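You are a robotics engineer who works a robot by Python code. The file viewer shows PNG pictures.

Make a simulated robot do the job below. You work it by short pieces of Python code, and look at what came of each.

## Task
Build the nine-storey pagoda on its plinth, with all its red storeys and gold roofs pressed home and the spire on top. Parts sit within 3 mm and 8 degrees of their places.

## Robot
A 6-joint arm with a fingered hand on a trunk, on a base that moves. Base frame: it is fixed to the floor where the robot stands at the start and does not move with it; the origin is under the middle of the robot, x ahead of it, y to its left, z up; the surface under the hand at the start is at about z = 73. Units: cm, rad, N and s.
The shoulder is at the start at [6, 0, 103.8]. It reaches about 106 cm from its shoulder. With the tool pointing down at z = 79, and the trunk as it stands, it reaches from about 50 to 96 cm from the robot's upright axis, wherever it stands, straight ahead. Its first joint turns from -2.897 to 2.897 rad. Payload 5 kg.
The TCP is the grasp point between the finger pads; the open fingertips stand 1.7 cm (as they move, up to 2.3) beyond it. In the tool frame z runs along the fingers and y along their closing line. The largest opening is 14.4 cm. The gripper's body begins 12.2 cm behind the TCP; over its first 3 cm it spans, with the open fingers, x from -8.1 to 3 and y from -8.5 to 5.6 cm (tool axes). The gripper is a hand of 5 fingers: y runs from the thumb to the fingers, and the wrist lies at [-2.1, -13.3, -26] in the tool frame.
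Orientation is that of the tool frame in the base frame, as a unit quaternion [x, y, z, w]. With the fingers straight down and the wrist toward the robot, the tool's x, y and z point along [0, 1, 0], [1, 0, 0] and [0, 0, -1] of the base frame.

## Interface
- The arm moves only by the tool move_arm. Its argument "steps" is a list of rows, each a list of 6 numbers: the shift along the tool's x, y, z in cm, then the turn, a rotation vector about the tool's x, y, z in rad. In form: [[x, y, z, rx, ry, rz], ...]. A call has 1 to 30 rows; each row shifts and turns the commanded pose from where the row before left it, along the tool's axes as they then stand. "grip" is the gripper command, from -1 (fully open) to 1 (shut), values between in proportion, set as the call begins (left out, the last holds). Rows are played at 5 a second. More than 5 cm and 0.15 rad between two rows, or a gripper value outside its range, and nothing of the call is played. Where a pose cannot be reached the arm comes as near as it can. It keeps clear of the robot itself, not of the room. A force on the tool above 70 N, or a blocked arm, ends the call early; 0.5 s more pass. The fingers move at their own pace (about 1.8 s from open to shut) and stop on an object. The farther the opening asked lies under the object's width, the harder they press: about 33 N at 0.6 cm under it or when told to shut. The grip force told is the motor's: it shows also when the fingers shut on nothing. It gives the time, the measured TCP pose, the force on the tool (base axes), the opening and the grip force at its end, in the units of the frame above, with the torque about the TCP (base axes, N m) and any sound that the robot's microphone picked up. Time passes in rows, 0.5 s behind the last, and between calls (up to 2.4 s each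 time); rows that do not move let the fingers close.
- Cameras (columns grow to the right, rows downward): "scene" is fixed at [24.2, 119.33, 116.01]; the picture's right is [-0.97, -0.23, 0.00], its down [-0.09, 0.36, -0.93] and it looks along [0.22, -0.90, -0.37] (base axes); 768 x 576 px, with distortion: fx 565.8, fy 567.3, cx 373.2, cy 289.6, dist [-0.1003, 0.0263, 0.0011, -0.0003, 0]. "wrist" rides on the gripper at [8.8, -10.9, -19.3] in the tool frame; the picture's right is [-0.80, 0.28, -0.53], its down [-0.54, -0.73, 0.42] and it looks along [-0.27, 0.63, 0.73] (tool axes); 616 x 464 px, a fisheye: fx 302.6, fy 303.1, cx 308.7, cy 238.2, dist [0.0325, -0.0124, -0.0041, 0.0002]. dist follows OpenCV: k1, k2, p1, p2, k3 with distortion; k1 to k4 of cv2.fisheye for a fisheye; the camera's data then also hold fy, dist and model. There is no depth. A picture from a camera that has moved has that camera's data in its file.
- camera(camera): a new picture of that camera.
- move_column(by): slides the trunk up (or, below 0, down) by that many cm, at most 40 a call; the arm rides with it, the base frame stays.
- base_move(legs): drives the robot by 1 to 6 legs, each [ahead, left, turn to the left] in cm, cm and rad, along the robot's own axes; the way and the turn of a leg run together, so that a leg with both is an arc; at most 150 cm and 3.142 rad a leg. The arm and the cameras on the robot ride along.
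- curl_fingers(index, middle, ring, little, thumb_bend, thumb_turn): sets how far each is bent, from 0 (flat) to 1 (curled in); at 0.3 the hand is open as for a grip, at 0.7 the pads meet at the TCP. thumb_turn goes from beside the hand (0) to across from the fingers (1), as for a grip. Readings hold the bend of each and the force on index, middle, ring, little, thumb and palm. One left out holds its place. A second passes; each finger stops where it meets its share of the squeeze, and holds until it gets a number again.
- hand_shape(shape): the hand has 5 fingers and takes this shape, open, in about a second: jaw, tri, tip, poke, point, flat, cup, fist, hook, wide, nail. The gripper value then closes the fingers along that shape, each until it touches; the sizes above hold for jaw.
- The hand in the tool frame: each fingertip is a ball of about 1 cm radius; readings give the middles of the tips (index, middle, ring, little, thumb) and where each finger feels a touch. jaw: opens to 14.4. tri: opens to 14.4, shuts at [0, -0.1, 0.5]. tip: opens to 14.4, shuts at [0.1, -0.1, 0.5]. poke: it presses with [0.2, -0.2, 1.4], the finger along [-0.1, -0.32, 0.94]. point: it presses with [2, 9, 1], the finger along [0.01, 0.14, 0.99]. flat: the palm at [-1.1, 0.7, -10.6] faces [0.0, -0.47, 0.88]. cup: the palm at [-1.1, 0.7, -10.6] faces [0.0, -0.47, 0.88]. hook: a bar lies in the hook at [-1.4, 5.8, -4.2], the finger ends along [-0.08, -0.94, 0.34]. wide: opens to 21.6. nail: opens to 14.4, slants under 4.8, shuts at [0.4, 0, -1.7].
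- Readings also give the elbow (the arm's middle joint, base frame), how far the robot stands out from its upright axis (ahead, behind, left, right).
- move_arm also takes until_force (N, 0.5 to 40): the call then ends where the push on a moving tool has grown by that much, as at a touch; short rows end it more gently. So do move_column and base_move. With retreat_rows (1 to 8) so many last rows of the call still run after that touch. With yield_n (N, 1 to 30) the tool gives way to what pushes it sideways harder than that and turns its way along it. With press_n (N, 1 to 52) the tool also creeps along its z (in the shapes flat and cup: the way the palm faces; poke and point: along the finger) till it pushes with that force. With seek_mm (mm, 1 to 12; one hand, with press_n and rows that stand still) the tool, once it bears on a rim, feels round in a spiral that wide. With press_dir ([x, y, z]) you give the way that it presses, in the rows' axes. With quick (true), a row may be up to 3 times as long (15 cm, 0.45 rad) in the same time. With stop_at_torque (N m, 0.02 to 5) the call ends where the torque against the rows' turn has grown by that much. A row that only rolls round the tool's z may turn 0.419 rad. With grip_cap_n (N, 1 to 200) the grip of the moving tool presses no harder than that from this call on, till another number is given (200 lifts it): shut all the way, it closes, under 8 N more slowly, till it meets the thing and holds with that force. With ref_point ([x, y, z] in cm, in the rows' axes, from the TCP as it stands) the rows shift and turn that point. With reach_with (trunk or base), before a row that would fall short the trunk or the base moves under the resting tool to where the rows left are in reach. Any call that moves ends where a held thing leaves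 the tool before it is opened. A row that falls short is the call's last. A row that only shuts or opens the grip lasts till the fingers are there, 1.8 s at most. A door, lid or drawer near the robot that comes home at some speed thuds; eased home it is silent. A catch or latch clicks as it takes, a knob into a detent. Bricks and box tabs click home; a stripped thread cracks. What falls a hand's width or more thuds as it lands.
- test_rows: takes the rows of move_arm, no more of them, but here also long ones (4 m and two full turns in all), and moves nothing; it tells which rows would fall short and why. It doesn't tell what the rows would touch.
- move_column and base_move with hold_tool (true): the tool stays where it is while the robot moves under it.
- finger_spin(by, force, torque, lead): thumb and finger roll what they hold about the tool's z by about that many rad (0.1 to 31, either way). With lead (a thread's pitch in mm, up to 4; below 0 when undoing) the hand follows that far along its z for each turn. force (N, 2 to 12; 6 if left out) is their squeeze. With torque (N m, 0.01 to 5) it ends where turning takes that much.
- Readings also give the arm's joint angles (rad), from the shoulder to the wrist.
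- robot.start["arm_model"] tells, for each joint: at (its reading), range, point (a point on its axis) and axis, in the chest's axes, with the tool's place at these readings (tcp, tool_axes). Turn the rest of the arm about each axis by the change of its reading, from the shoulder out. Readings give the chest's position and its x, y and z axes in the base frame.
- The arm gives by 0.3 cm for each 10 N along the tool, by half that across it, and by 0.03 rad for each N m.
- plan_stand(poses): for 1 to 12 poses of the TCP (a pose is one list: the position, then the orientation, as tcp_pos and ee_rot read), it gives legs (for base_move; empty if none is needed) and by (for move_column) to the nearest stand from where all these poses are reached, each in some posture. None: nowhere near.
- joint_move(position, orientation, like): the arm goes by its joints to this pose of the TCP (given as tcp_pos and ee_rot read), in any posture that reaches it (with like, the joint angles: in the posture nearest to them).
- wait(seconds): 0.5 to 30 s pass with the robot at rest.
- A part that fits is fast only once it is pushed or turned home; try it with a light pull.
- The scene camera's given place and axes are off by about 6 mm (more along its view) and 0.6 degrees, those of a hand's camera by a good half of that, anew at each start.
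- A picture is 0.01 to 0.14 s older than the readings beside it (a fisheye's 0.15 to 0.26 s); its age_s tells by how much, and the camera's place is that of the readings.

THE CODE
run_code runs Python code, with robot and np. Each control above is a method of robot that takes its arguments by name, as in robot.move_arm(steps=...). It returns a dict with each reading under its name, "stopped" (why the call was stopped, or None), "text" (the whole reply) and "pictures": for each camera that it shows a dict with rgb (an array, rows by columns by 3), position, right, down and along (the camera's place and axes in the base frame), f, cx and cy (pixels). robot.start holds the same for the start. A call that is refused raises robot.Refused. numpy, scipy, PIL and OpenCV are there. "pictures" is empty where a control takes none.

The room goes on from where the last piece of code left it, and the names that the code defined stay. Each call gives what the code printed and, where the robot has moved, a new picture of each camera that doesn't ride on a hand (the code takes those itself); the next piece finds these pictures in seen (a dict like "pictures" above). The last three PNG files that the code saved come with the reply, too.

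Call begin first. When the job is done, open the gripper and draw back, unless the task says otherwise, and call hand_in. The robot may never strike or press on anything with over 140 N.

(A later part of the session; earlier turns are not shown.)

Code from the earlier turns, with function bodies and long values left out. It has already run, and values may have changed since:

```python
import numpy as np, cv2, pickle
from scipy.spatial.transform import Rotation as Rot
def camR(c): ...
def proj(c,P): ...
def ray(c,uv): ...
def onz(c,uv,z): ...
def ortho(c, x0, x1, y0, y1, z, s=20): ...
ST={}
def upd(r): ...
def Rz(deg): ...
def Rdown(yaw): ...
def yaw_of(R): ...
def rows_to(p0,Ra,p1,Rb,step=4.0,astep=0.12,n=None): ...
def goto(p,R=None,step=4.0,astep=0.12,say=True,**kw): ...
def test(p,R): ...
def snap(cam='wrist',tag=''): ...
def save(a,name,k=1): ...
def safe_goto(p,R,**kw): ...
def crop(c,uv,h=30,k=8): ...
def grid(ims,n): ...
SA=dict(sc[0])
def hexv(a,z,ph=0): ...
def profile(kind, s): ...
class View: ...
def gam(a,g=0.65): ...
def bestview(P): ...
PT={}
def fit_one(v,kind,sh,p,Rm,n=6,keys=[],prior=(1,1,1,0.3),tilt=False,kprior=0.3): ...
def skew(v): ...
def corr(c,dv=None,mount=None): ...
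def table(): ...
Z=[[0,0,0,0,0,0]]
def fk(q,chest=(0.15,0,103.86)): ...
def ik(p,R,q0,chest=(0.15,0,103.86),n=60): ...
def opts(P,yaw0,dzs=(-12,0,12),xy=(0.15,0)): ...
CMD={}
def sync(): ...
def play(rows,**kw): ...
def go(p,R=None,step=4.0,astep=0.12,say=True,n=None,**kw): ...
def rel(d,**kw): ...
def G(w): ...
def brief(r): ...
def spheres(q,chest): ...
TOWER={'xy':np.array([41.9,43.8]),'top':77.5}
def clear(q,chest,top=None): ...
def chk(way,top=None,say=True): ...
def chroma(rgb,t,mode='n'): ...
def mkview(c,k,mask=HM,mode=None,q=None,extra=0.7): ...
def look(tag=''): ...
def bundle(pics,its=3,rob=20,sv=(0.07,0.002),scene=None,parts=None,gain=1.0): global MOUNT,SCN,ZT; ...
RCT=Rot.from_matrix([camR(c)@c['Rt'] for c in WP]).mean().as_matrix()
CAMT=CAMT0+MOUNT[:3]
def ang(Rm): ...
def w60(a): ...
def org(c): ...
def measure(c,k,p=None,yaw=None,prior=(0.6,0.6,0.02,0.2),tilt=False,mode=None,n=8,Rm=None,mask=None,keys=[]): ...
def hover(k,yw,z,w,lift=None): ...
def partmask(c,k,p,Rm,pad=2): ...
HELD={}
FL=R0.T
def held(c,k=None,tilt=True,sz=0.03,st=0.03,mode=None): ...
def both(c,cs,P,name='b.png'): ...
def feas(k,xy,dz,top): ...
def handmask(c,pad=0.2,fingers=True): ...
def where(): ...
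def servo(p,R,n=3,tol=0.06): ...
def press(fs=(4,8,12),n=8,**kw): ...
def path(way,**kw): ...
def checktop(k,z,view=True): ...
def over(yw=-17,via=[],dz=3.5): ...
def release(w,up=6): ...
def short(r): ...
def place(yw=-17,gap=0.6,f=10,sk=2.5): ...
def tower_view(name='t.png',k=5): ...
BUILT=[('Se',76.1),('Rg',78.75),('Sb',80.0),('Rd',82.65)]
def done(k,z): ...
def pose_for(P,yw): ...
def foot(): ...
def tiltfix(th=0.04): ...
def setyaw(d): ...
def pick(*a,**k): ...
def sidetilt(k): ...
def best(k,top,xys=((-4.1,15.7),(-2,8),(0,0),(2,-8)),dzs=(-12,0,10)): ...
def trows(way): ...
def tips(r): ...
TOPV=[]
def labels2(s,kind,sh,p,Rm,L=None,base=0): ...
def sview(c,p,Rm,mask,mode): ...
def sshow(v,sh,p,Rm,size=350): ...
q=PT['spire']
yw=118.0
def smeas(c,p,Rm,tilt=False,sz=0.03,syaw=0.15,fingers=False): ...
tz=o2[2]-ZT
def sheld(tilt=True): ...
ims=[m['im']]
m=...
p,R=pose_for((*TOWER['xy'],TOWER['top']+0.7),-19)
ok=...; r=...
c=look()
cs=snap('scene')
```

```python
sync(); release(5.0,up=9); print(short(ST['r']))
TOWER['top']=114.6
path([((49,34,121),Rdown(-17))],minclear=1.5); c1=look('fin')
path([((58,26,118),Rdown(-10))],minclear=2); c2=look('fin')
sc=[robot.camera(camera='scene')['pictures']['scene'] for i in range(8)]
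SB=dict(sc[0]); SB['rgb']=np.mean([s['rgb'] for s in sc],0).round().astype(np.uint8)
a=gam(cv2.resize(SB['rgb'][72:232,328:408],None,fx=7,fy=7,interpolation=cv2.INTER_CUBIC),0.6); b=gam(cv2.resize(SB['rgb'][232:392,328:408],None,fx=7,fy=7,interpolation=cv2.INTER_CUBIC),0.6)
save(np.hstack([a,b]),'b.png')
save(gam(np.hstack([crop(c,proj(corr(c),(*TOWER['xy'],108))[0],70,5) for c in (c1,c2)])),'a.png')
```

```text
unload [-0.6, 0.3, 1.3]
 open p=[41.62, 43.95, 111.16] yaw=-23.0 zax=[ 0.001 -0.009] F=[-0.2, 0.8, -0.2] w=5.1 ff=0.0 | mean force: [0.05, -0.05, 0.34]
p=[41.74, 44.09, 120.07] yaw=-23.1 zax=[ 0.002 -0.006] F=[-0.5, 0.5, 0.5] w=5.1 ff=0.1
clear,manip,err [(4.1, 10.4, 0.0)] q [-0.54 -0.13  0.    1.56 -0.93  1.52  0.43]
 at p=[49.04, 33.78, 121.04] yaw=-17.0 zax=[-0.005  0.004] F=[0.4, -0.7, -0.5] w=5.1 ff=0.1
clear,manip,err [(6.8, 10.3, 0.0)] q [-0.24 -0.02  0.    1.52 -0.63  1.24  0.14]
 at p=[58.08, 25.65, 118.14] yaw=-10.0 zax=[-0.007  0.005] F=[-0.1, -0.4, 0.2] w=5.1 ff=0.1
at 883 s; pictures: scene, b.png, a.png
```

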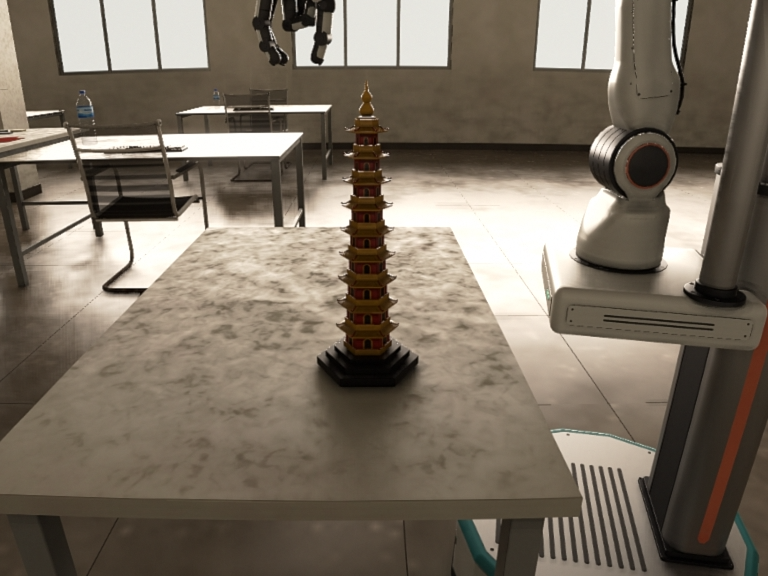

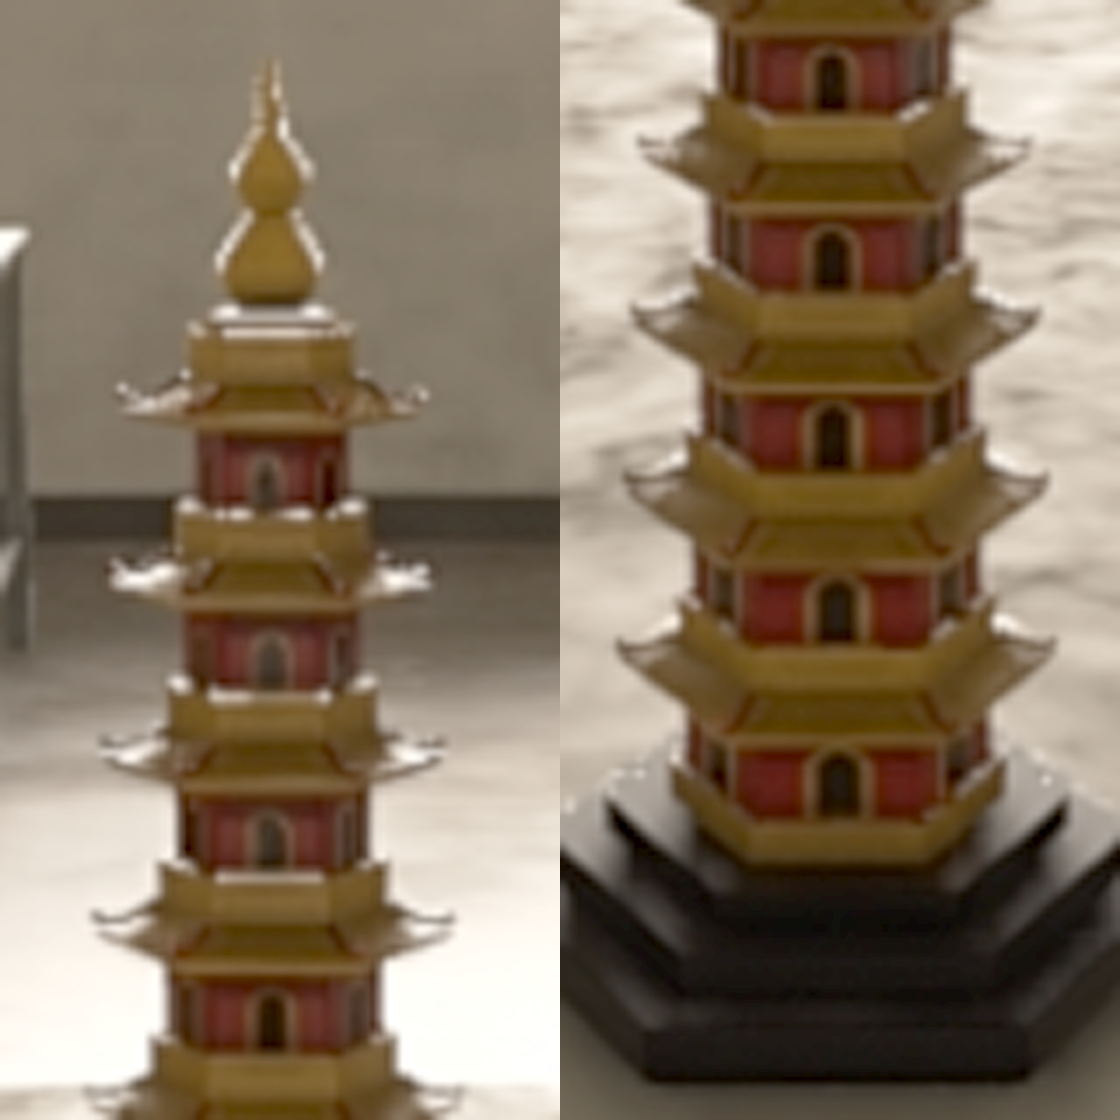

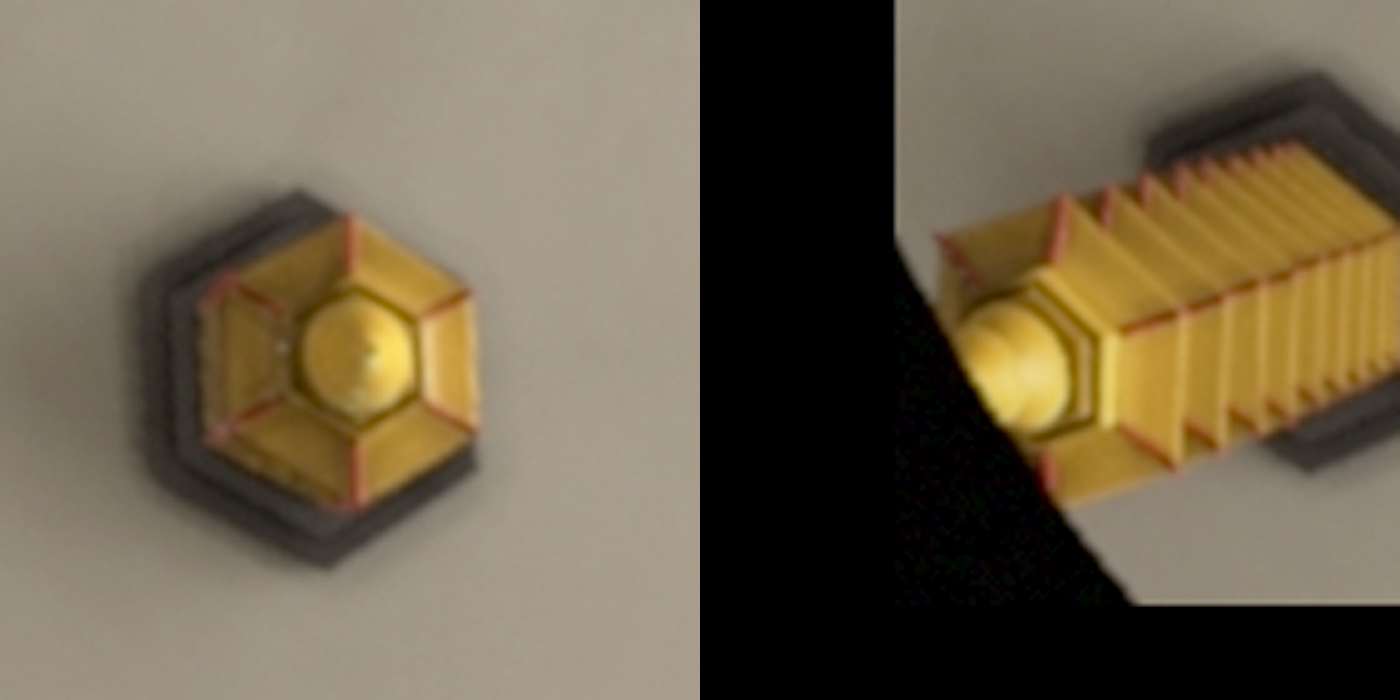

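```python
cc=corr(SB); F=np.mean([s['rgb'] for s in sc],0).astype(np.float32)
ax=np.array([41.92,43.88]); vd=cc['position'][:2]-ax; vd/=np.linalg.norm(vd); side=np.array([-vd[1],vd[0]])
xs=np.arange(-4,4.001,0.02)
def prof(z0,z1,depth):
    out=[]
    for z in np.linspace(z0,z1,7):
        P=np.c_[ax+xs[:,None]*side+depth*vd,np.full(len(xs),z)]; uv=proj(cc,P).astype(np.float32)
        out.append(cv2.remap(F,uv[None,:,0],uv[None,:,1],cv2.INTER_CUBIC)[0])
    return np.mean(out,0)
def symc(y,lo,hi):
    cs=np.arange(-0.4,0.4,0.005); d=np.arange(lo,hi,0.02)
    e=[((np.interp(c+d,xs,y)-np.interp(c-d,xs,y))**2).sum() for c in cs]; return cs[int(np.argmin(e))]
for k,z in BUILT:
    if k[0]!='S': continue
    a=PT[k]['sh']['a']; h=PT[k]['sh']['h']; Rr=a*1.155
    y=prof(z+1.15,z+1.6,0); g=y[:,1]; bg=np.r_[g[(np.abs(xs)>Rr+0.5)&(np.abs(xs)<Rr+0.7)]]
    red=(y[:,0]-y[:,1]*1.1)/(y.sum(1)+30)
    c0=symc(np.abs(np.gradient(y[:,2])),Rr-0.35,Rr+0.35)
    y=prof(z+1.15,z+1.6,a); c1_=symc(y[:,0]-y[:,1],0,0.45*a)
    print(k,'z %.2f body offset %.2f cm, door offset %.2f cm -> turn %.1f deg'%(z,c0,c1_,np.degrees((c1_-c0)/a)))
m=measure(c1,'Rc',p=(*TOWER['xy'],107.2),yaw=41,prior=(0.3,0.3,0.03,0.2),mode='n',n=10); print('top roof',m['p'].round(2),'%.1f'%m['yaw'])
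d=np.abs(SB['rgb'].astype(int)-SA['rgb'])[358:392,312:425].max(2); print('plinth foot change, max/mean grey levels',d.max(),d.mean().round(1))
for S_ in (SA,SB):
    g=S_['rgb'].astype(float).mean(2); print([round(float(np.interp(0.5,(lambda v:(v-v.min())/(v.max()-v.min()))(g[382:390,u]),np.arange(382,390))),2) for u in (350,370,390)], (g[362,312:324]).round())
```

```text
Se z 76.10 body offset -0.06 cm, door offset -0.04 cm -> turn 0.3 deg
Sb z 80.00 body offset -0.09 cm, door offset -0.07 cm -> turn 0.5 deg
Sh z 83.87 body offset -0.09 cm, door offset -0.16 cm -> turn -1.6 deg
Sg z 87.60 body offset -0.08 cm, door offset -0.18 cm -> turn -2.4 deg
Si z 91.28 body offset -0.12 cm, door offset -0.17 cm -> turn -1.4 deg
Sc z 94.93 body offset -0.11 cm, door offset -0.15 cm -> turn -1.2 deg
Sa z 98.47 body offset -0.11 cm, door offset -0.17 cm -> turn -1.9 deg
Sf z 101.87 body offset 0.40 cm, door offset -0.15 cm -> turn -21.5 deg
Sd z 105.15 body offset 0.39 cm, door offset -0.23 cm -> turn -28.6 deg
top roof [ 41.74  44.04 107.23] 41.3
plinth foot change, max/mean grey levels 20 2.8
[386.72, 386.73, 386.86] [128. 128. 125. 123. 112.  55.  15.  12.  13.  12.  19.  46.]
[386.86, 386.77, 386.84] [145. 144. 140. 139. 124.  57.  14.  13.  14.  13.  20.  46.]
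at 883 s; pictures: none, as the robot has not moved
```

```python
for k,z in BUILT:
    if k[0]!='S': continue
    a=PT[k]['sh']['a']; Rr=a*1.155
    y=prof(z+1.15,z+1.5,0); red=(y[:,0]-y[:,1]*1.1)/(y.sum(1)+30)
    def edge(sg):
        d=np.arange(Rr-0.25,Rr+0.55,0.01); v=np.interp(sg*d,xs,red); th=(v.max()+v[-8:].mean())/2; return sg*d[np.nonzero(v>th)[0][-1]]
    c0=(edge(1)+edge(-1))/2
    y=prof(z+1.15,z+1.6,a); c1_=symc(y[:,0]-y[:,1],0,0.45*a)
    print(k,'body %.2f door %.2f turn %.1f'%(c0,c1_,np.degrees((c1_-c0)/a)))
res=[]
for c in TOPV+[c1]:
    m=measure(c,'Rc',p=(*TOWER['xy'],107.2),yaw=41,prior=(0.3,0.3,0.03,0.2),mode='c',n=10); res.append([*m['p'][:2],m['yaw']])
print('top roof',np.round(res,2),'plinth 41.92 43.88 43.1')
path([((56,8,112),Rdown(-10))],minclear=3)
r=play(Z*4,grip=-1,grip_cap_n=200); r=upd(robot.wait(seconds=5)); print(short(r))
cs=snap('scene'); print('tower change after waiting',np.abs(cs['rgb'].astype(int)-SB['rgb'])[78:390,345:392].mean().round(2))
```

```text
Se body -0.08 door -0.04 turn 0.7
Sb body -0.08 door -0.07 turn 0.3
Sh body -0.09 door -0.16 turn -1.8
Sg body -0.09 door -0.18 turn -2.2
Si body -0.10 door -0.17 turn -2.0
Sc body -0.08 door -0.15 turn -2.0
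Sa body -0.07 door -0.17 turn -3.6
Sf body -0.11 door -0.15 turn -1.6
Sd body -0.08 door -0.23 turn -7.1
top roof [[41.91 43.95 40.98]
 [41.91 43.88 40.55]
 [41.81 43.97 41.15]] plinth 41.92 43.88 43.1
clear,manip,err [(15.4, 9.9, 0.0)] q [ 0.18 -0.11  0.    1.75 -0.26  0.99 -0.27]
 at p=[56.03, 7.91, 111.82] yaw=-10.1 zax=[-0.001  0.004] F=[0.4, 1.5, -1.2] w=5.1 ff=0.1
p=[56.03, 7.9, 111.8] yaw=-10.1 zax=[-0.001  0.004] F=[0.3, 0.0, -0.6] w=13.64 ff=0.2 | mean force: [-0.16, -0.05, 0.01]
tower change after waiting 1.78
at 896 s; pictures: scene
```

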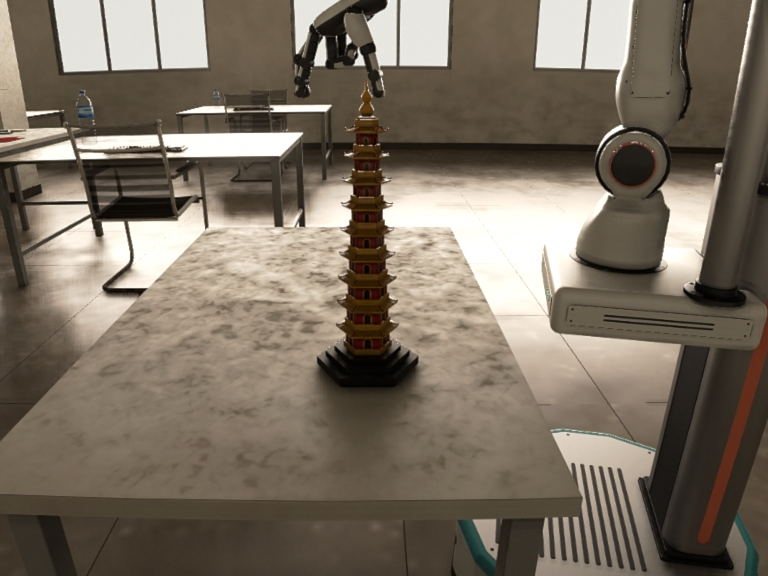

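```python
play(Z*4,grip=G(3))
def campose(az,dist,dep,yw,lean):
    C=np.array([41.92+dist*np.cos(np.radians(az)),43.9+dist*np.sin(np.radians(az)),106.7+dist*np.tan(np.radians(dep))])
    R=Rdown(yw)@Rot.from_rotvec([-lean,0,0]).as_matrix(); p=C-R@CAMT
    cam=dict(c1); cam['position']=C; cam['right'],cam['down'],cam['along']=RCT@R.T
    return p,R,proj(cam,(41.92,43.9,106.7))[0]
VIEWS=[]
for az,dist,dep,yw_,lean in ((223,15,20,5,0.2),(223,14,20,15,0.25),(283,15,20,65,0.2),(283,14,20,72,0.25)):
    p,R,uv=campose(az,dist,dep,yw_,lean); print(az,p.round(1),uv.round(0)); VIEWS.append((p,R))
    chk([((p[0]+4,p[1]-6,104),Rdown(yw_)),(p+[2,-5,0],R),(p,R)])
```

```text
223 [46.5 26.3 95.5] [120.  30.]
clear,manip,err [(11.4, 7.5, 0.0), (8.8, 1.9, 0.0), (6.9, 2.0, 0.01)] q [-0.26 -0.39  0.    2.49 -0.65  0.27  0.62]
223 [49.  30.  95.9] [162.  57.]
clear,manip,err [(10.2, 8.0, 0.0), (7.8, 2.1, 0.0), (6.2, 1.1, 0.01)] q [-0.25 -0.3   0.    2.44  0.07  0.12 -0.14]
283 [59.4 39.  95.5] [120.  30.]
clear,manip,err [(14.2, 9.7, 0.0), (12.0, 10.2, 0.0), (6.9, 10.0, 0.0)] q [-0.12  0.3   0.    1.76  0.75  0.99 -1.9 ]
283 [58.2 42.4 95.9] [147.  52.]
clear,manip,err [(12.7, 9.6, 0.0), (10.9, 10.2, 0.0), (6.1, 10.5, 0.0)] q [-0.15  0.33  0.    1.74  0.78  1.08 -2.02]
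at 901 s; pictures: scene
```

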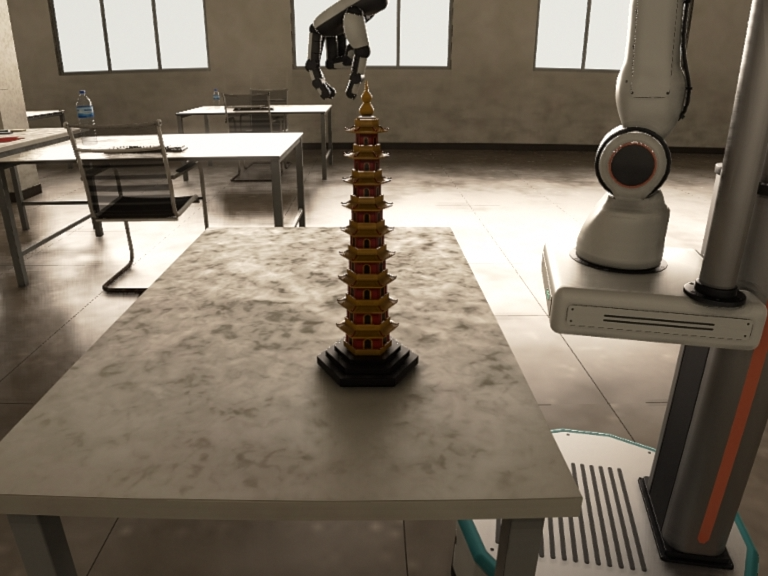

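```python
p,R=VIEWS[3]
print(CMD['p'],np.round(CMD['R'],2))
way=[((p[0]+4,p[1]-6,104),Rdown(72)),(p+np.array([2,-5,0]),R),(p,R)]
way=[(np.array(a,float),b) for a,b in way]
print(chk(way))
print(trows(way))
s=snap('scene'); save(s['rgb'],'scene.png')
print(s.keys())
```

```text
[ 56.   8. 112.] [[ 0.17  0.98 -0.  ]
 [ 0.98 -0.17 -0.  ]
 [ 0.    0.   -1.  ]]
clear,manip,err [(12.7, 9.6, 0.0), (10.9, 10.2, 0.0), (6.1, 10.5, 0.0)] q [-0.15  0.33  0.    1.74  0.78  1.08 -2.02]
[(np.float64(12.7), np.float64(9.6), np.float64(0.0)), (np.float64(10.9), np.float64(10.2), np.float64(0.0)), (np.float64(6.1), np.float64(10.5), np.float64(0.0))]
every row is in reach
True
dict_keys(['position', 'right', 'down', 'along', 'f', 'cx', 'cy', 'fy', 'dist', 'model', 'age_s', 'rgb', 'tag', 'cam', 'tcp', 'Rt', 'r', 'id'])
at 901 s; pictures: scene, scene.png
```

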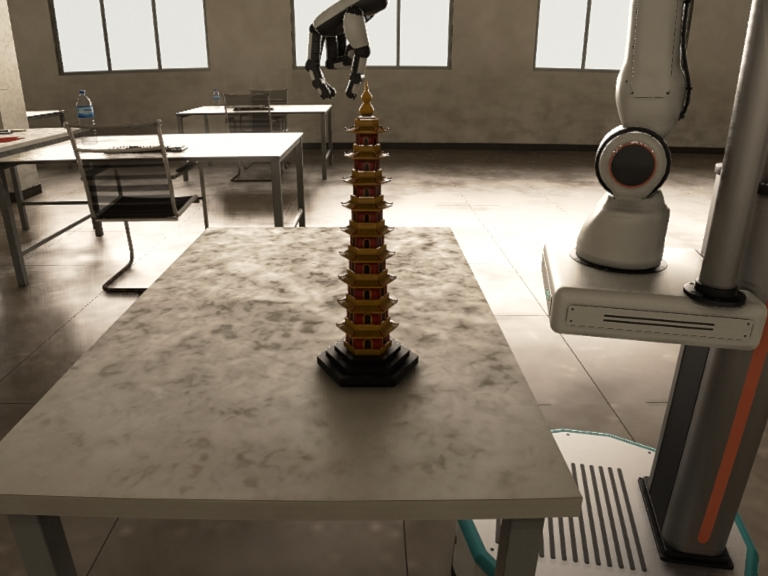

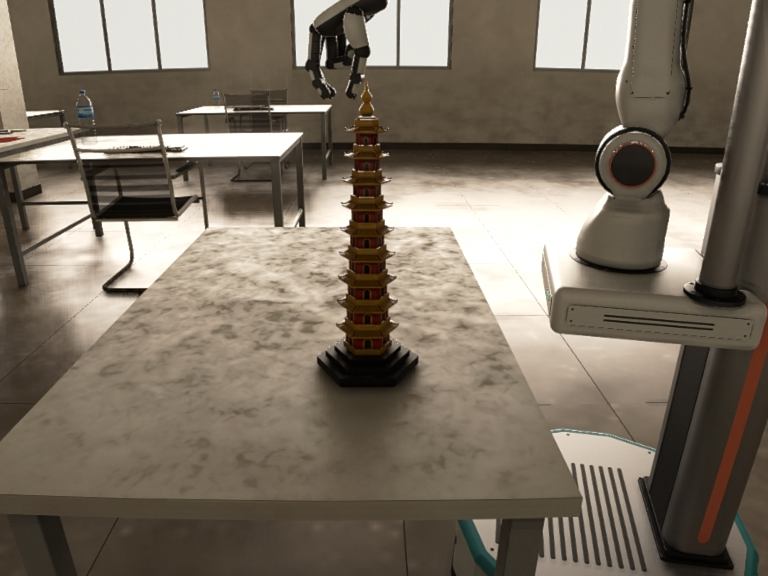

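```python
path(way[:2],minclear=5.0,until_force=5)
cA=look('s9a'); save(gam(cA['rgb']),'w.png',2)
print(proj(corr(cA),(41.92,43.9,106.7)))
```

```text
clear,manip,err [(12.7, 9.6, 0.0), (10.9, 10.2, 0.0)] q [-0.05  0.37  0.    1.69  0.72  1.18 -2.09]
 at p=[60.19, 37.12, 95.91] yaw=71.8 zax=[0.076 0.233] F=[-0.5, 0.2, 0.1] w=2.79 ff=0.1
[[143.86731032  19.60117336]]
at 918 s; pictures: scene, w.png
```

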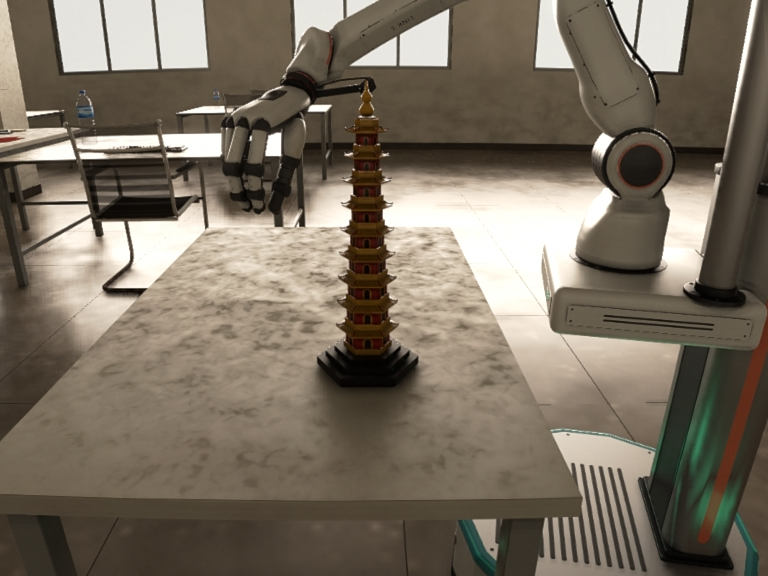

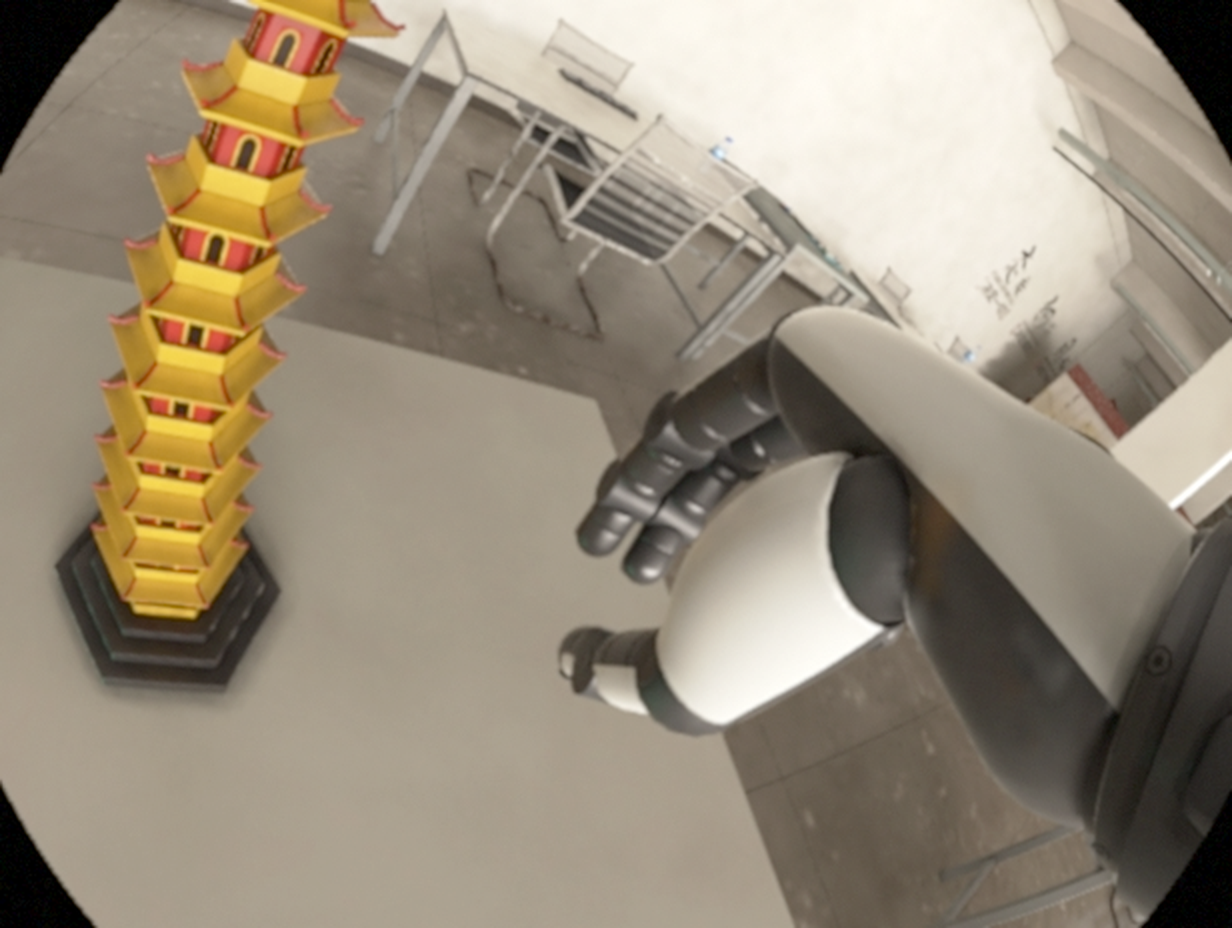

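```python
def rect(c,z0,z1,hw=4,res=0.02,depth=0.0):
    cc=corr(c); ax=np.array([41.92,43.9])
    vd=cc['position'][:2]-ax; D=np.linalg.norm(vd); vd=vd/D
    side=np.array([-vd[1],vd[0]])
    xs=np.arange(-hw,hw,res); zs=np.arange(z1,z0,-res)
    X,Zz=np.meshgrid(xs,zs)
    P=np.c_[ax+X.reshape(-1,1)*side+depth*vd,Zz.reshape(-1)]
    uv=proj(cc,P).astype(np.float32).reshape(len(zs),len(xs),2)
    im=cv2.remap(c['rgb'],uv[...,0],uv[...,1],cv2.INTER_CUBIC)
    print('az',np.degrees(np.arctan2(vd[1],vd[0]))%360,'D',D,'camz',cc['position'][2])
    return im,xs,zs
im,xs_,zs_=rect(cA,94,110,hw=4.5,res=0.015)
save(im,'r.png')
print(PT.keys() if hasattr(PT,'keys') else PT)
print(PT['Sd'] if 'Sd' in PT else '')
print(BUILT)
```

```text
az 285.39923048654276 D 19.400330614010834 camz 111.96770075023716
dict_keys(['Sa', 'Sb', 'Sc', 'Sd', 'Se', 'Sf', 'Sg', 'Sh', 'Si', 'Ra', 'Rb', 'Rc', 'Rd', 'Re', 'Rf', 'Rg', 'Rh', 'Ri', 'plinth', 'spire'])
{'kind': 'S', 'p': array([73.19328802, 31.01159715, 72.9483737 ]), 'yaw': np.float64(24.425113754326564), 'sh': {'a': 1.25, 'h': 2.55, 't': 0.3}}
[('Se', 76.1), ('Rg', 78.75), ('Sb', 80.0), ('Rd', 82.65), ('Sh', 83.87), ('Ra', 86.37), ('Sg', 87.6), ('Rh', 90.1), ('Si', 91.28), ('Rb', 93.7), ('Sc', 94.93), ('Re', 97.27), ('Sa', 98.47), ('Ri', 100.68), ('Sf', 101.87), ('Rf', 103.98), ('Sd', 105.15), ('Rc', 107.2)]
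at 918 s; pictures: r.png
```

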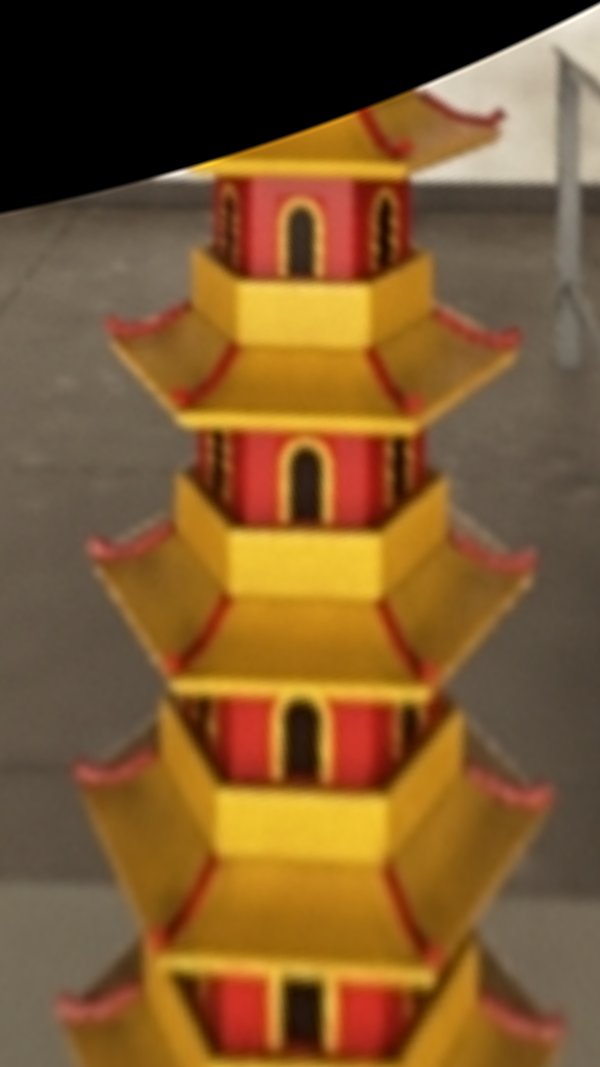

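```python
f=im.astype(float)
def row(z0,z1): 
    m=(zs_<=z1)&(zs_>=z0); return f[m].mean(0)
import matplotlib
```

```text
Traceback (most recent call last):
  File "code105", line 4, in <module>
    import matplotlib
ModuleNotFoundError: No module named 'matplotlib'
at 918 s; pictures: none, as the robot has not moved
```

```python
f=im.astype(float)
def meas(r0,r1,a,name,D=19.4,az=285.4):
    y=f[r0:r1].mean(0); red=y[:,0]-y[:,1]; lum=y[:,0]
    # door centre by symmetry
    cs=np.arange(285,320,0.1); d=np.arange(0,28,1.0); X=np.arange(len(lum))
    e=[((np.interp(c+d,X,lum)-np.interp(c-d,X,lum))**2).sum() for c in cs]; dc=cs[int(np.argmin(e))]
    idx=np.where(red>35)[0]; l,r=idx.min(),idx.max()
    off=(dc-(l+r)/2)*0.015*(D-a)/D
    print(name,'door',round(dc,1),'outline',l,r,'mid',(l+r)/2,'turn vs plinth',round(az+np.degrees(np.arcsin(off/a))-283.1,1))
meas(222,245,1.25,'S9')
meas(452,468,PT['Sf']['sh']['a'],'S8')
big=cv2.resize(im[130:360,150:470],None,fx=3.5,fy=3.5,interpolation=cv2.INTER_CUBIC); save(big,'r2.png')
```

```text
S9 door 300.6 outline 211 413 mid 312.0 turn vs plinth -5.1
S8 door 305.6 outline 193 429 mid 311.0 turn vs plinth -0.7
at 918 s; pictures: r2.png
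```

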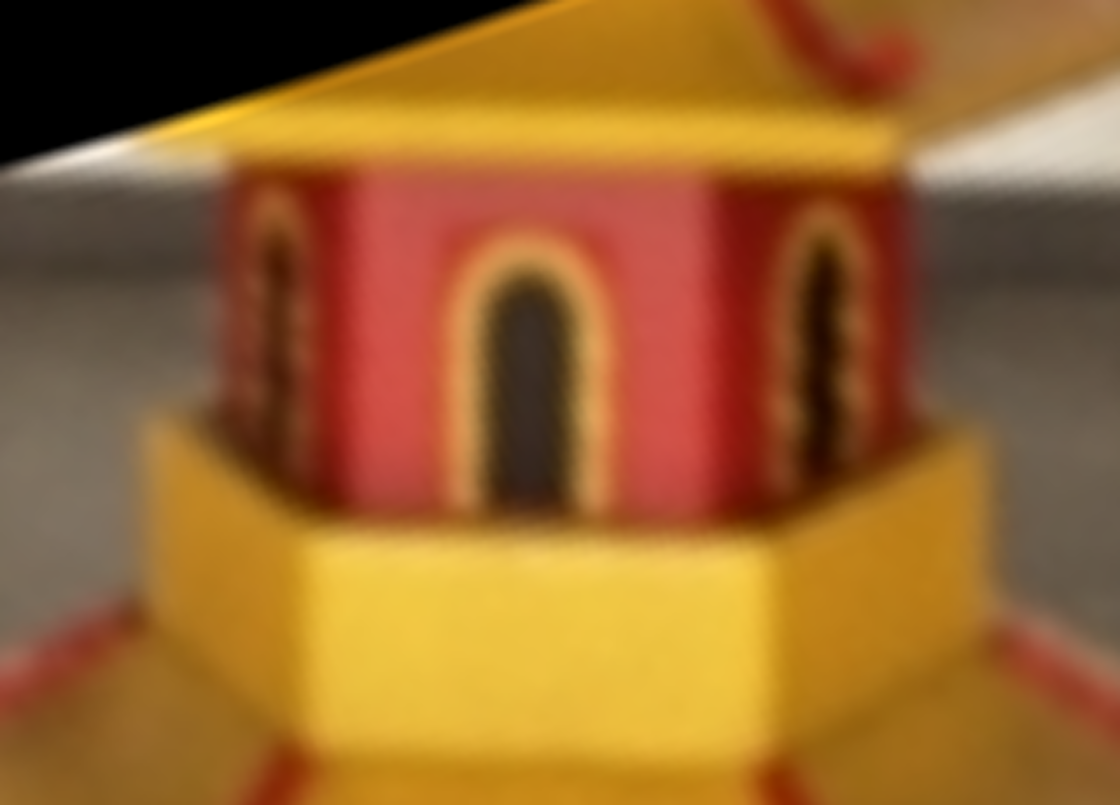

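```python
p,R=VIEWS[3]
up=(p+np.array([2.5,-7,5.0]),R)
path([up],minclear=5.0,until_force=5)
cB=look('top'); imB,_,_=rect(cB,99,116,hw=4.5,res=0.018); save(imB,'top.png')
back=[(np.array([62.0,30.0,108.0]),Rdown(60)),(np.array([56.0,8.0,112.0]),Rdown(-10))]
print(chk(back)); ok=trows(back)
if ok:
    path(back,minclear=5.0,until_force=5)
    r=play(Z*4,grip=-1); 
    r=robot.wait(seconds=2.0); print(r['text'][:600])
```

```text
clear,manip,err [(11.9, 11.0, 0.0)] q [-0.01  0.33  0.    1.61  0.62  1.29 -2.03]
 at p=[60.63, 35.15, 100.78] yaw=71.7 zax=[0.076 0.233] F=[-0.6, -0.1, 0.2] w=2.79 ff=0.1
az 284.73942676269314 D 21.38750443100432 camz 116.72857781483789
clear,manip,err [(13.5, 9.9, 0.0), (17.5, 9.9, 0.0)] q [ 0.18 -0.11  0.    1.76 -0.26  0.99 -0.27]
[(np.float64(13.5), np.float64(9.9), np.float64(0.0)), (np.float64(17.5), np.float64(9.9), np.float64(0.0))]
every row is in reach
clear,manip,err [(13.5, 9.9, 0.0), (17.5, 9.9, 0.0)] q [ 0.18 -0.11  0.    1.76 -0.26  0.99 -0.27]
 at p=[56.1, 7.71, 111.91] yaw=-10.0 zax=[0.004 0.001] F=[0.0, -0.3, 0.7] w=2.79 ff=0.1
clock: 940.6
tcp_pos: [56.1, 7.71, 111.91]
ee_rot: [0.766, 0.643, 0.003, 0.001]
force: [-0.1, 0.4, 0.3]
mean force: [-0.16, 0.0, 0.01]
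torque: [0.01, 0.0, 0.01]
width: 14.32
finger_force: 0.0
shape: tri
bend: [0.31, 0.3, 0.95, 0.96, 0.31, 0.97]
finger forces: [0.0, 0.0, 0.0, 0.0, 0.0, 0.1]
fingertips: [[1.23, 8.01, 0.52], [-1.1, 8.24, 0.6], [-3.54, -0.95, -7.85], [-5.18, -1.18, -8.87], [-0.01, -8.33, 0.34]]
joint angles: [0.188, -0.11, 0.0, 1.759, -0.246, 0.981, -0.281]
elbow: [1.9, 15.82, 137.34]
trunk travel left (down, up): [-42.6, 16.4]
robot x, y, heading: [-3.93, 15.8, 0.0]
stands out: [
at 941 s; pictures: scene, top.png
```

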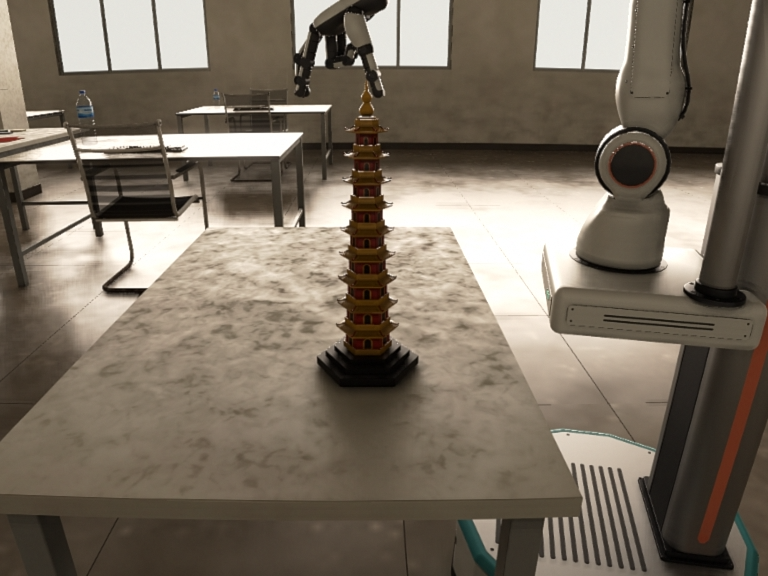

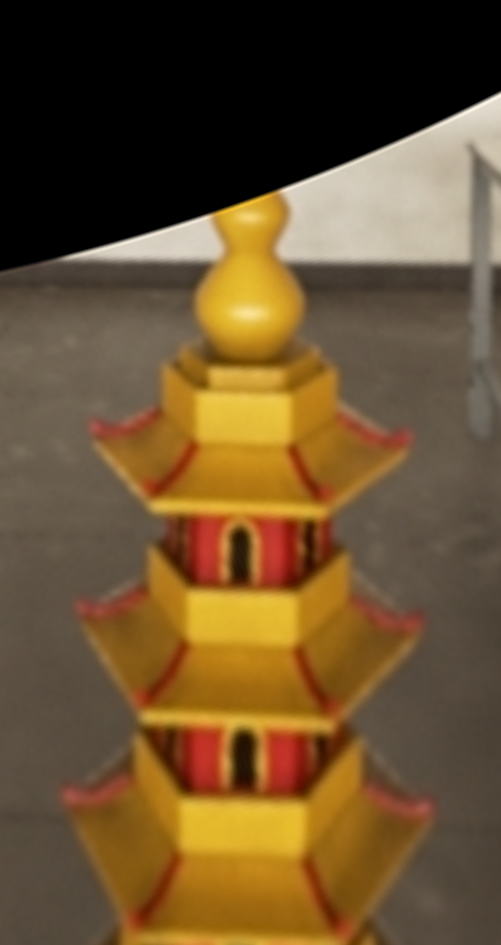

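Request:
hand_in()

```text
Handed in.
```

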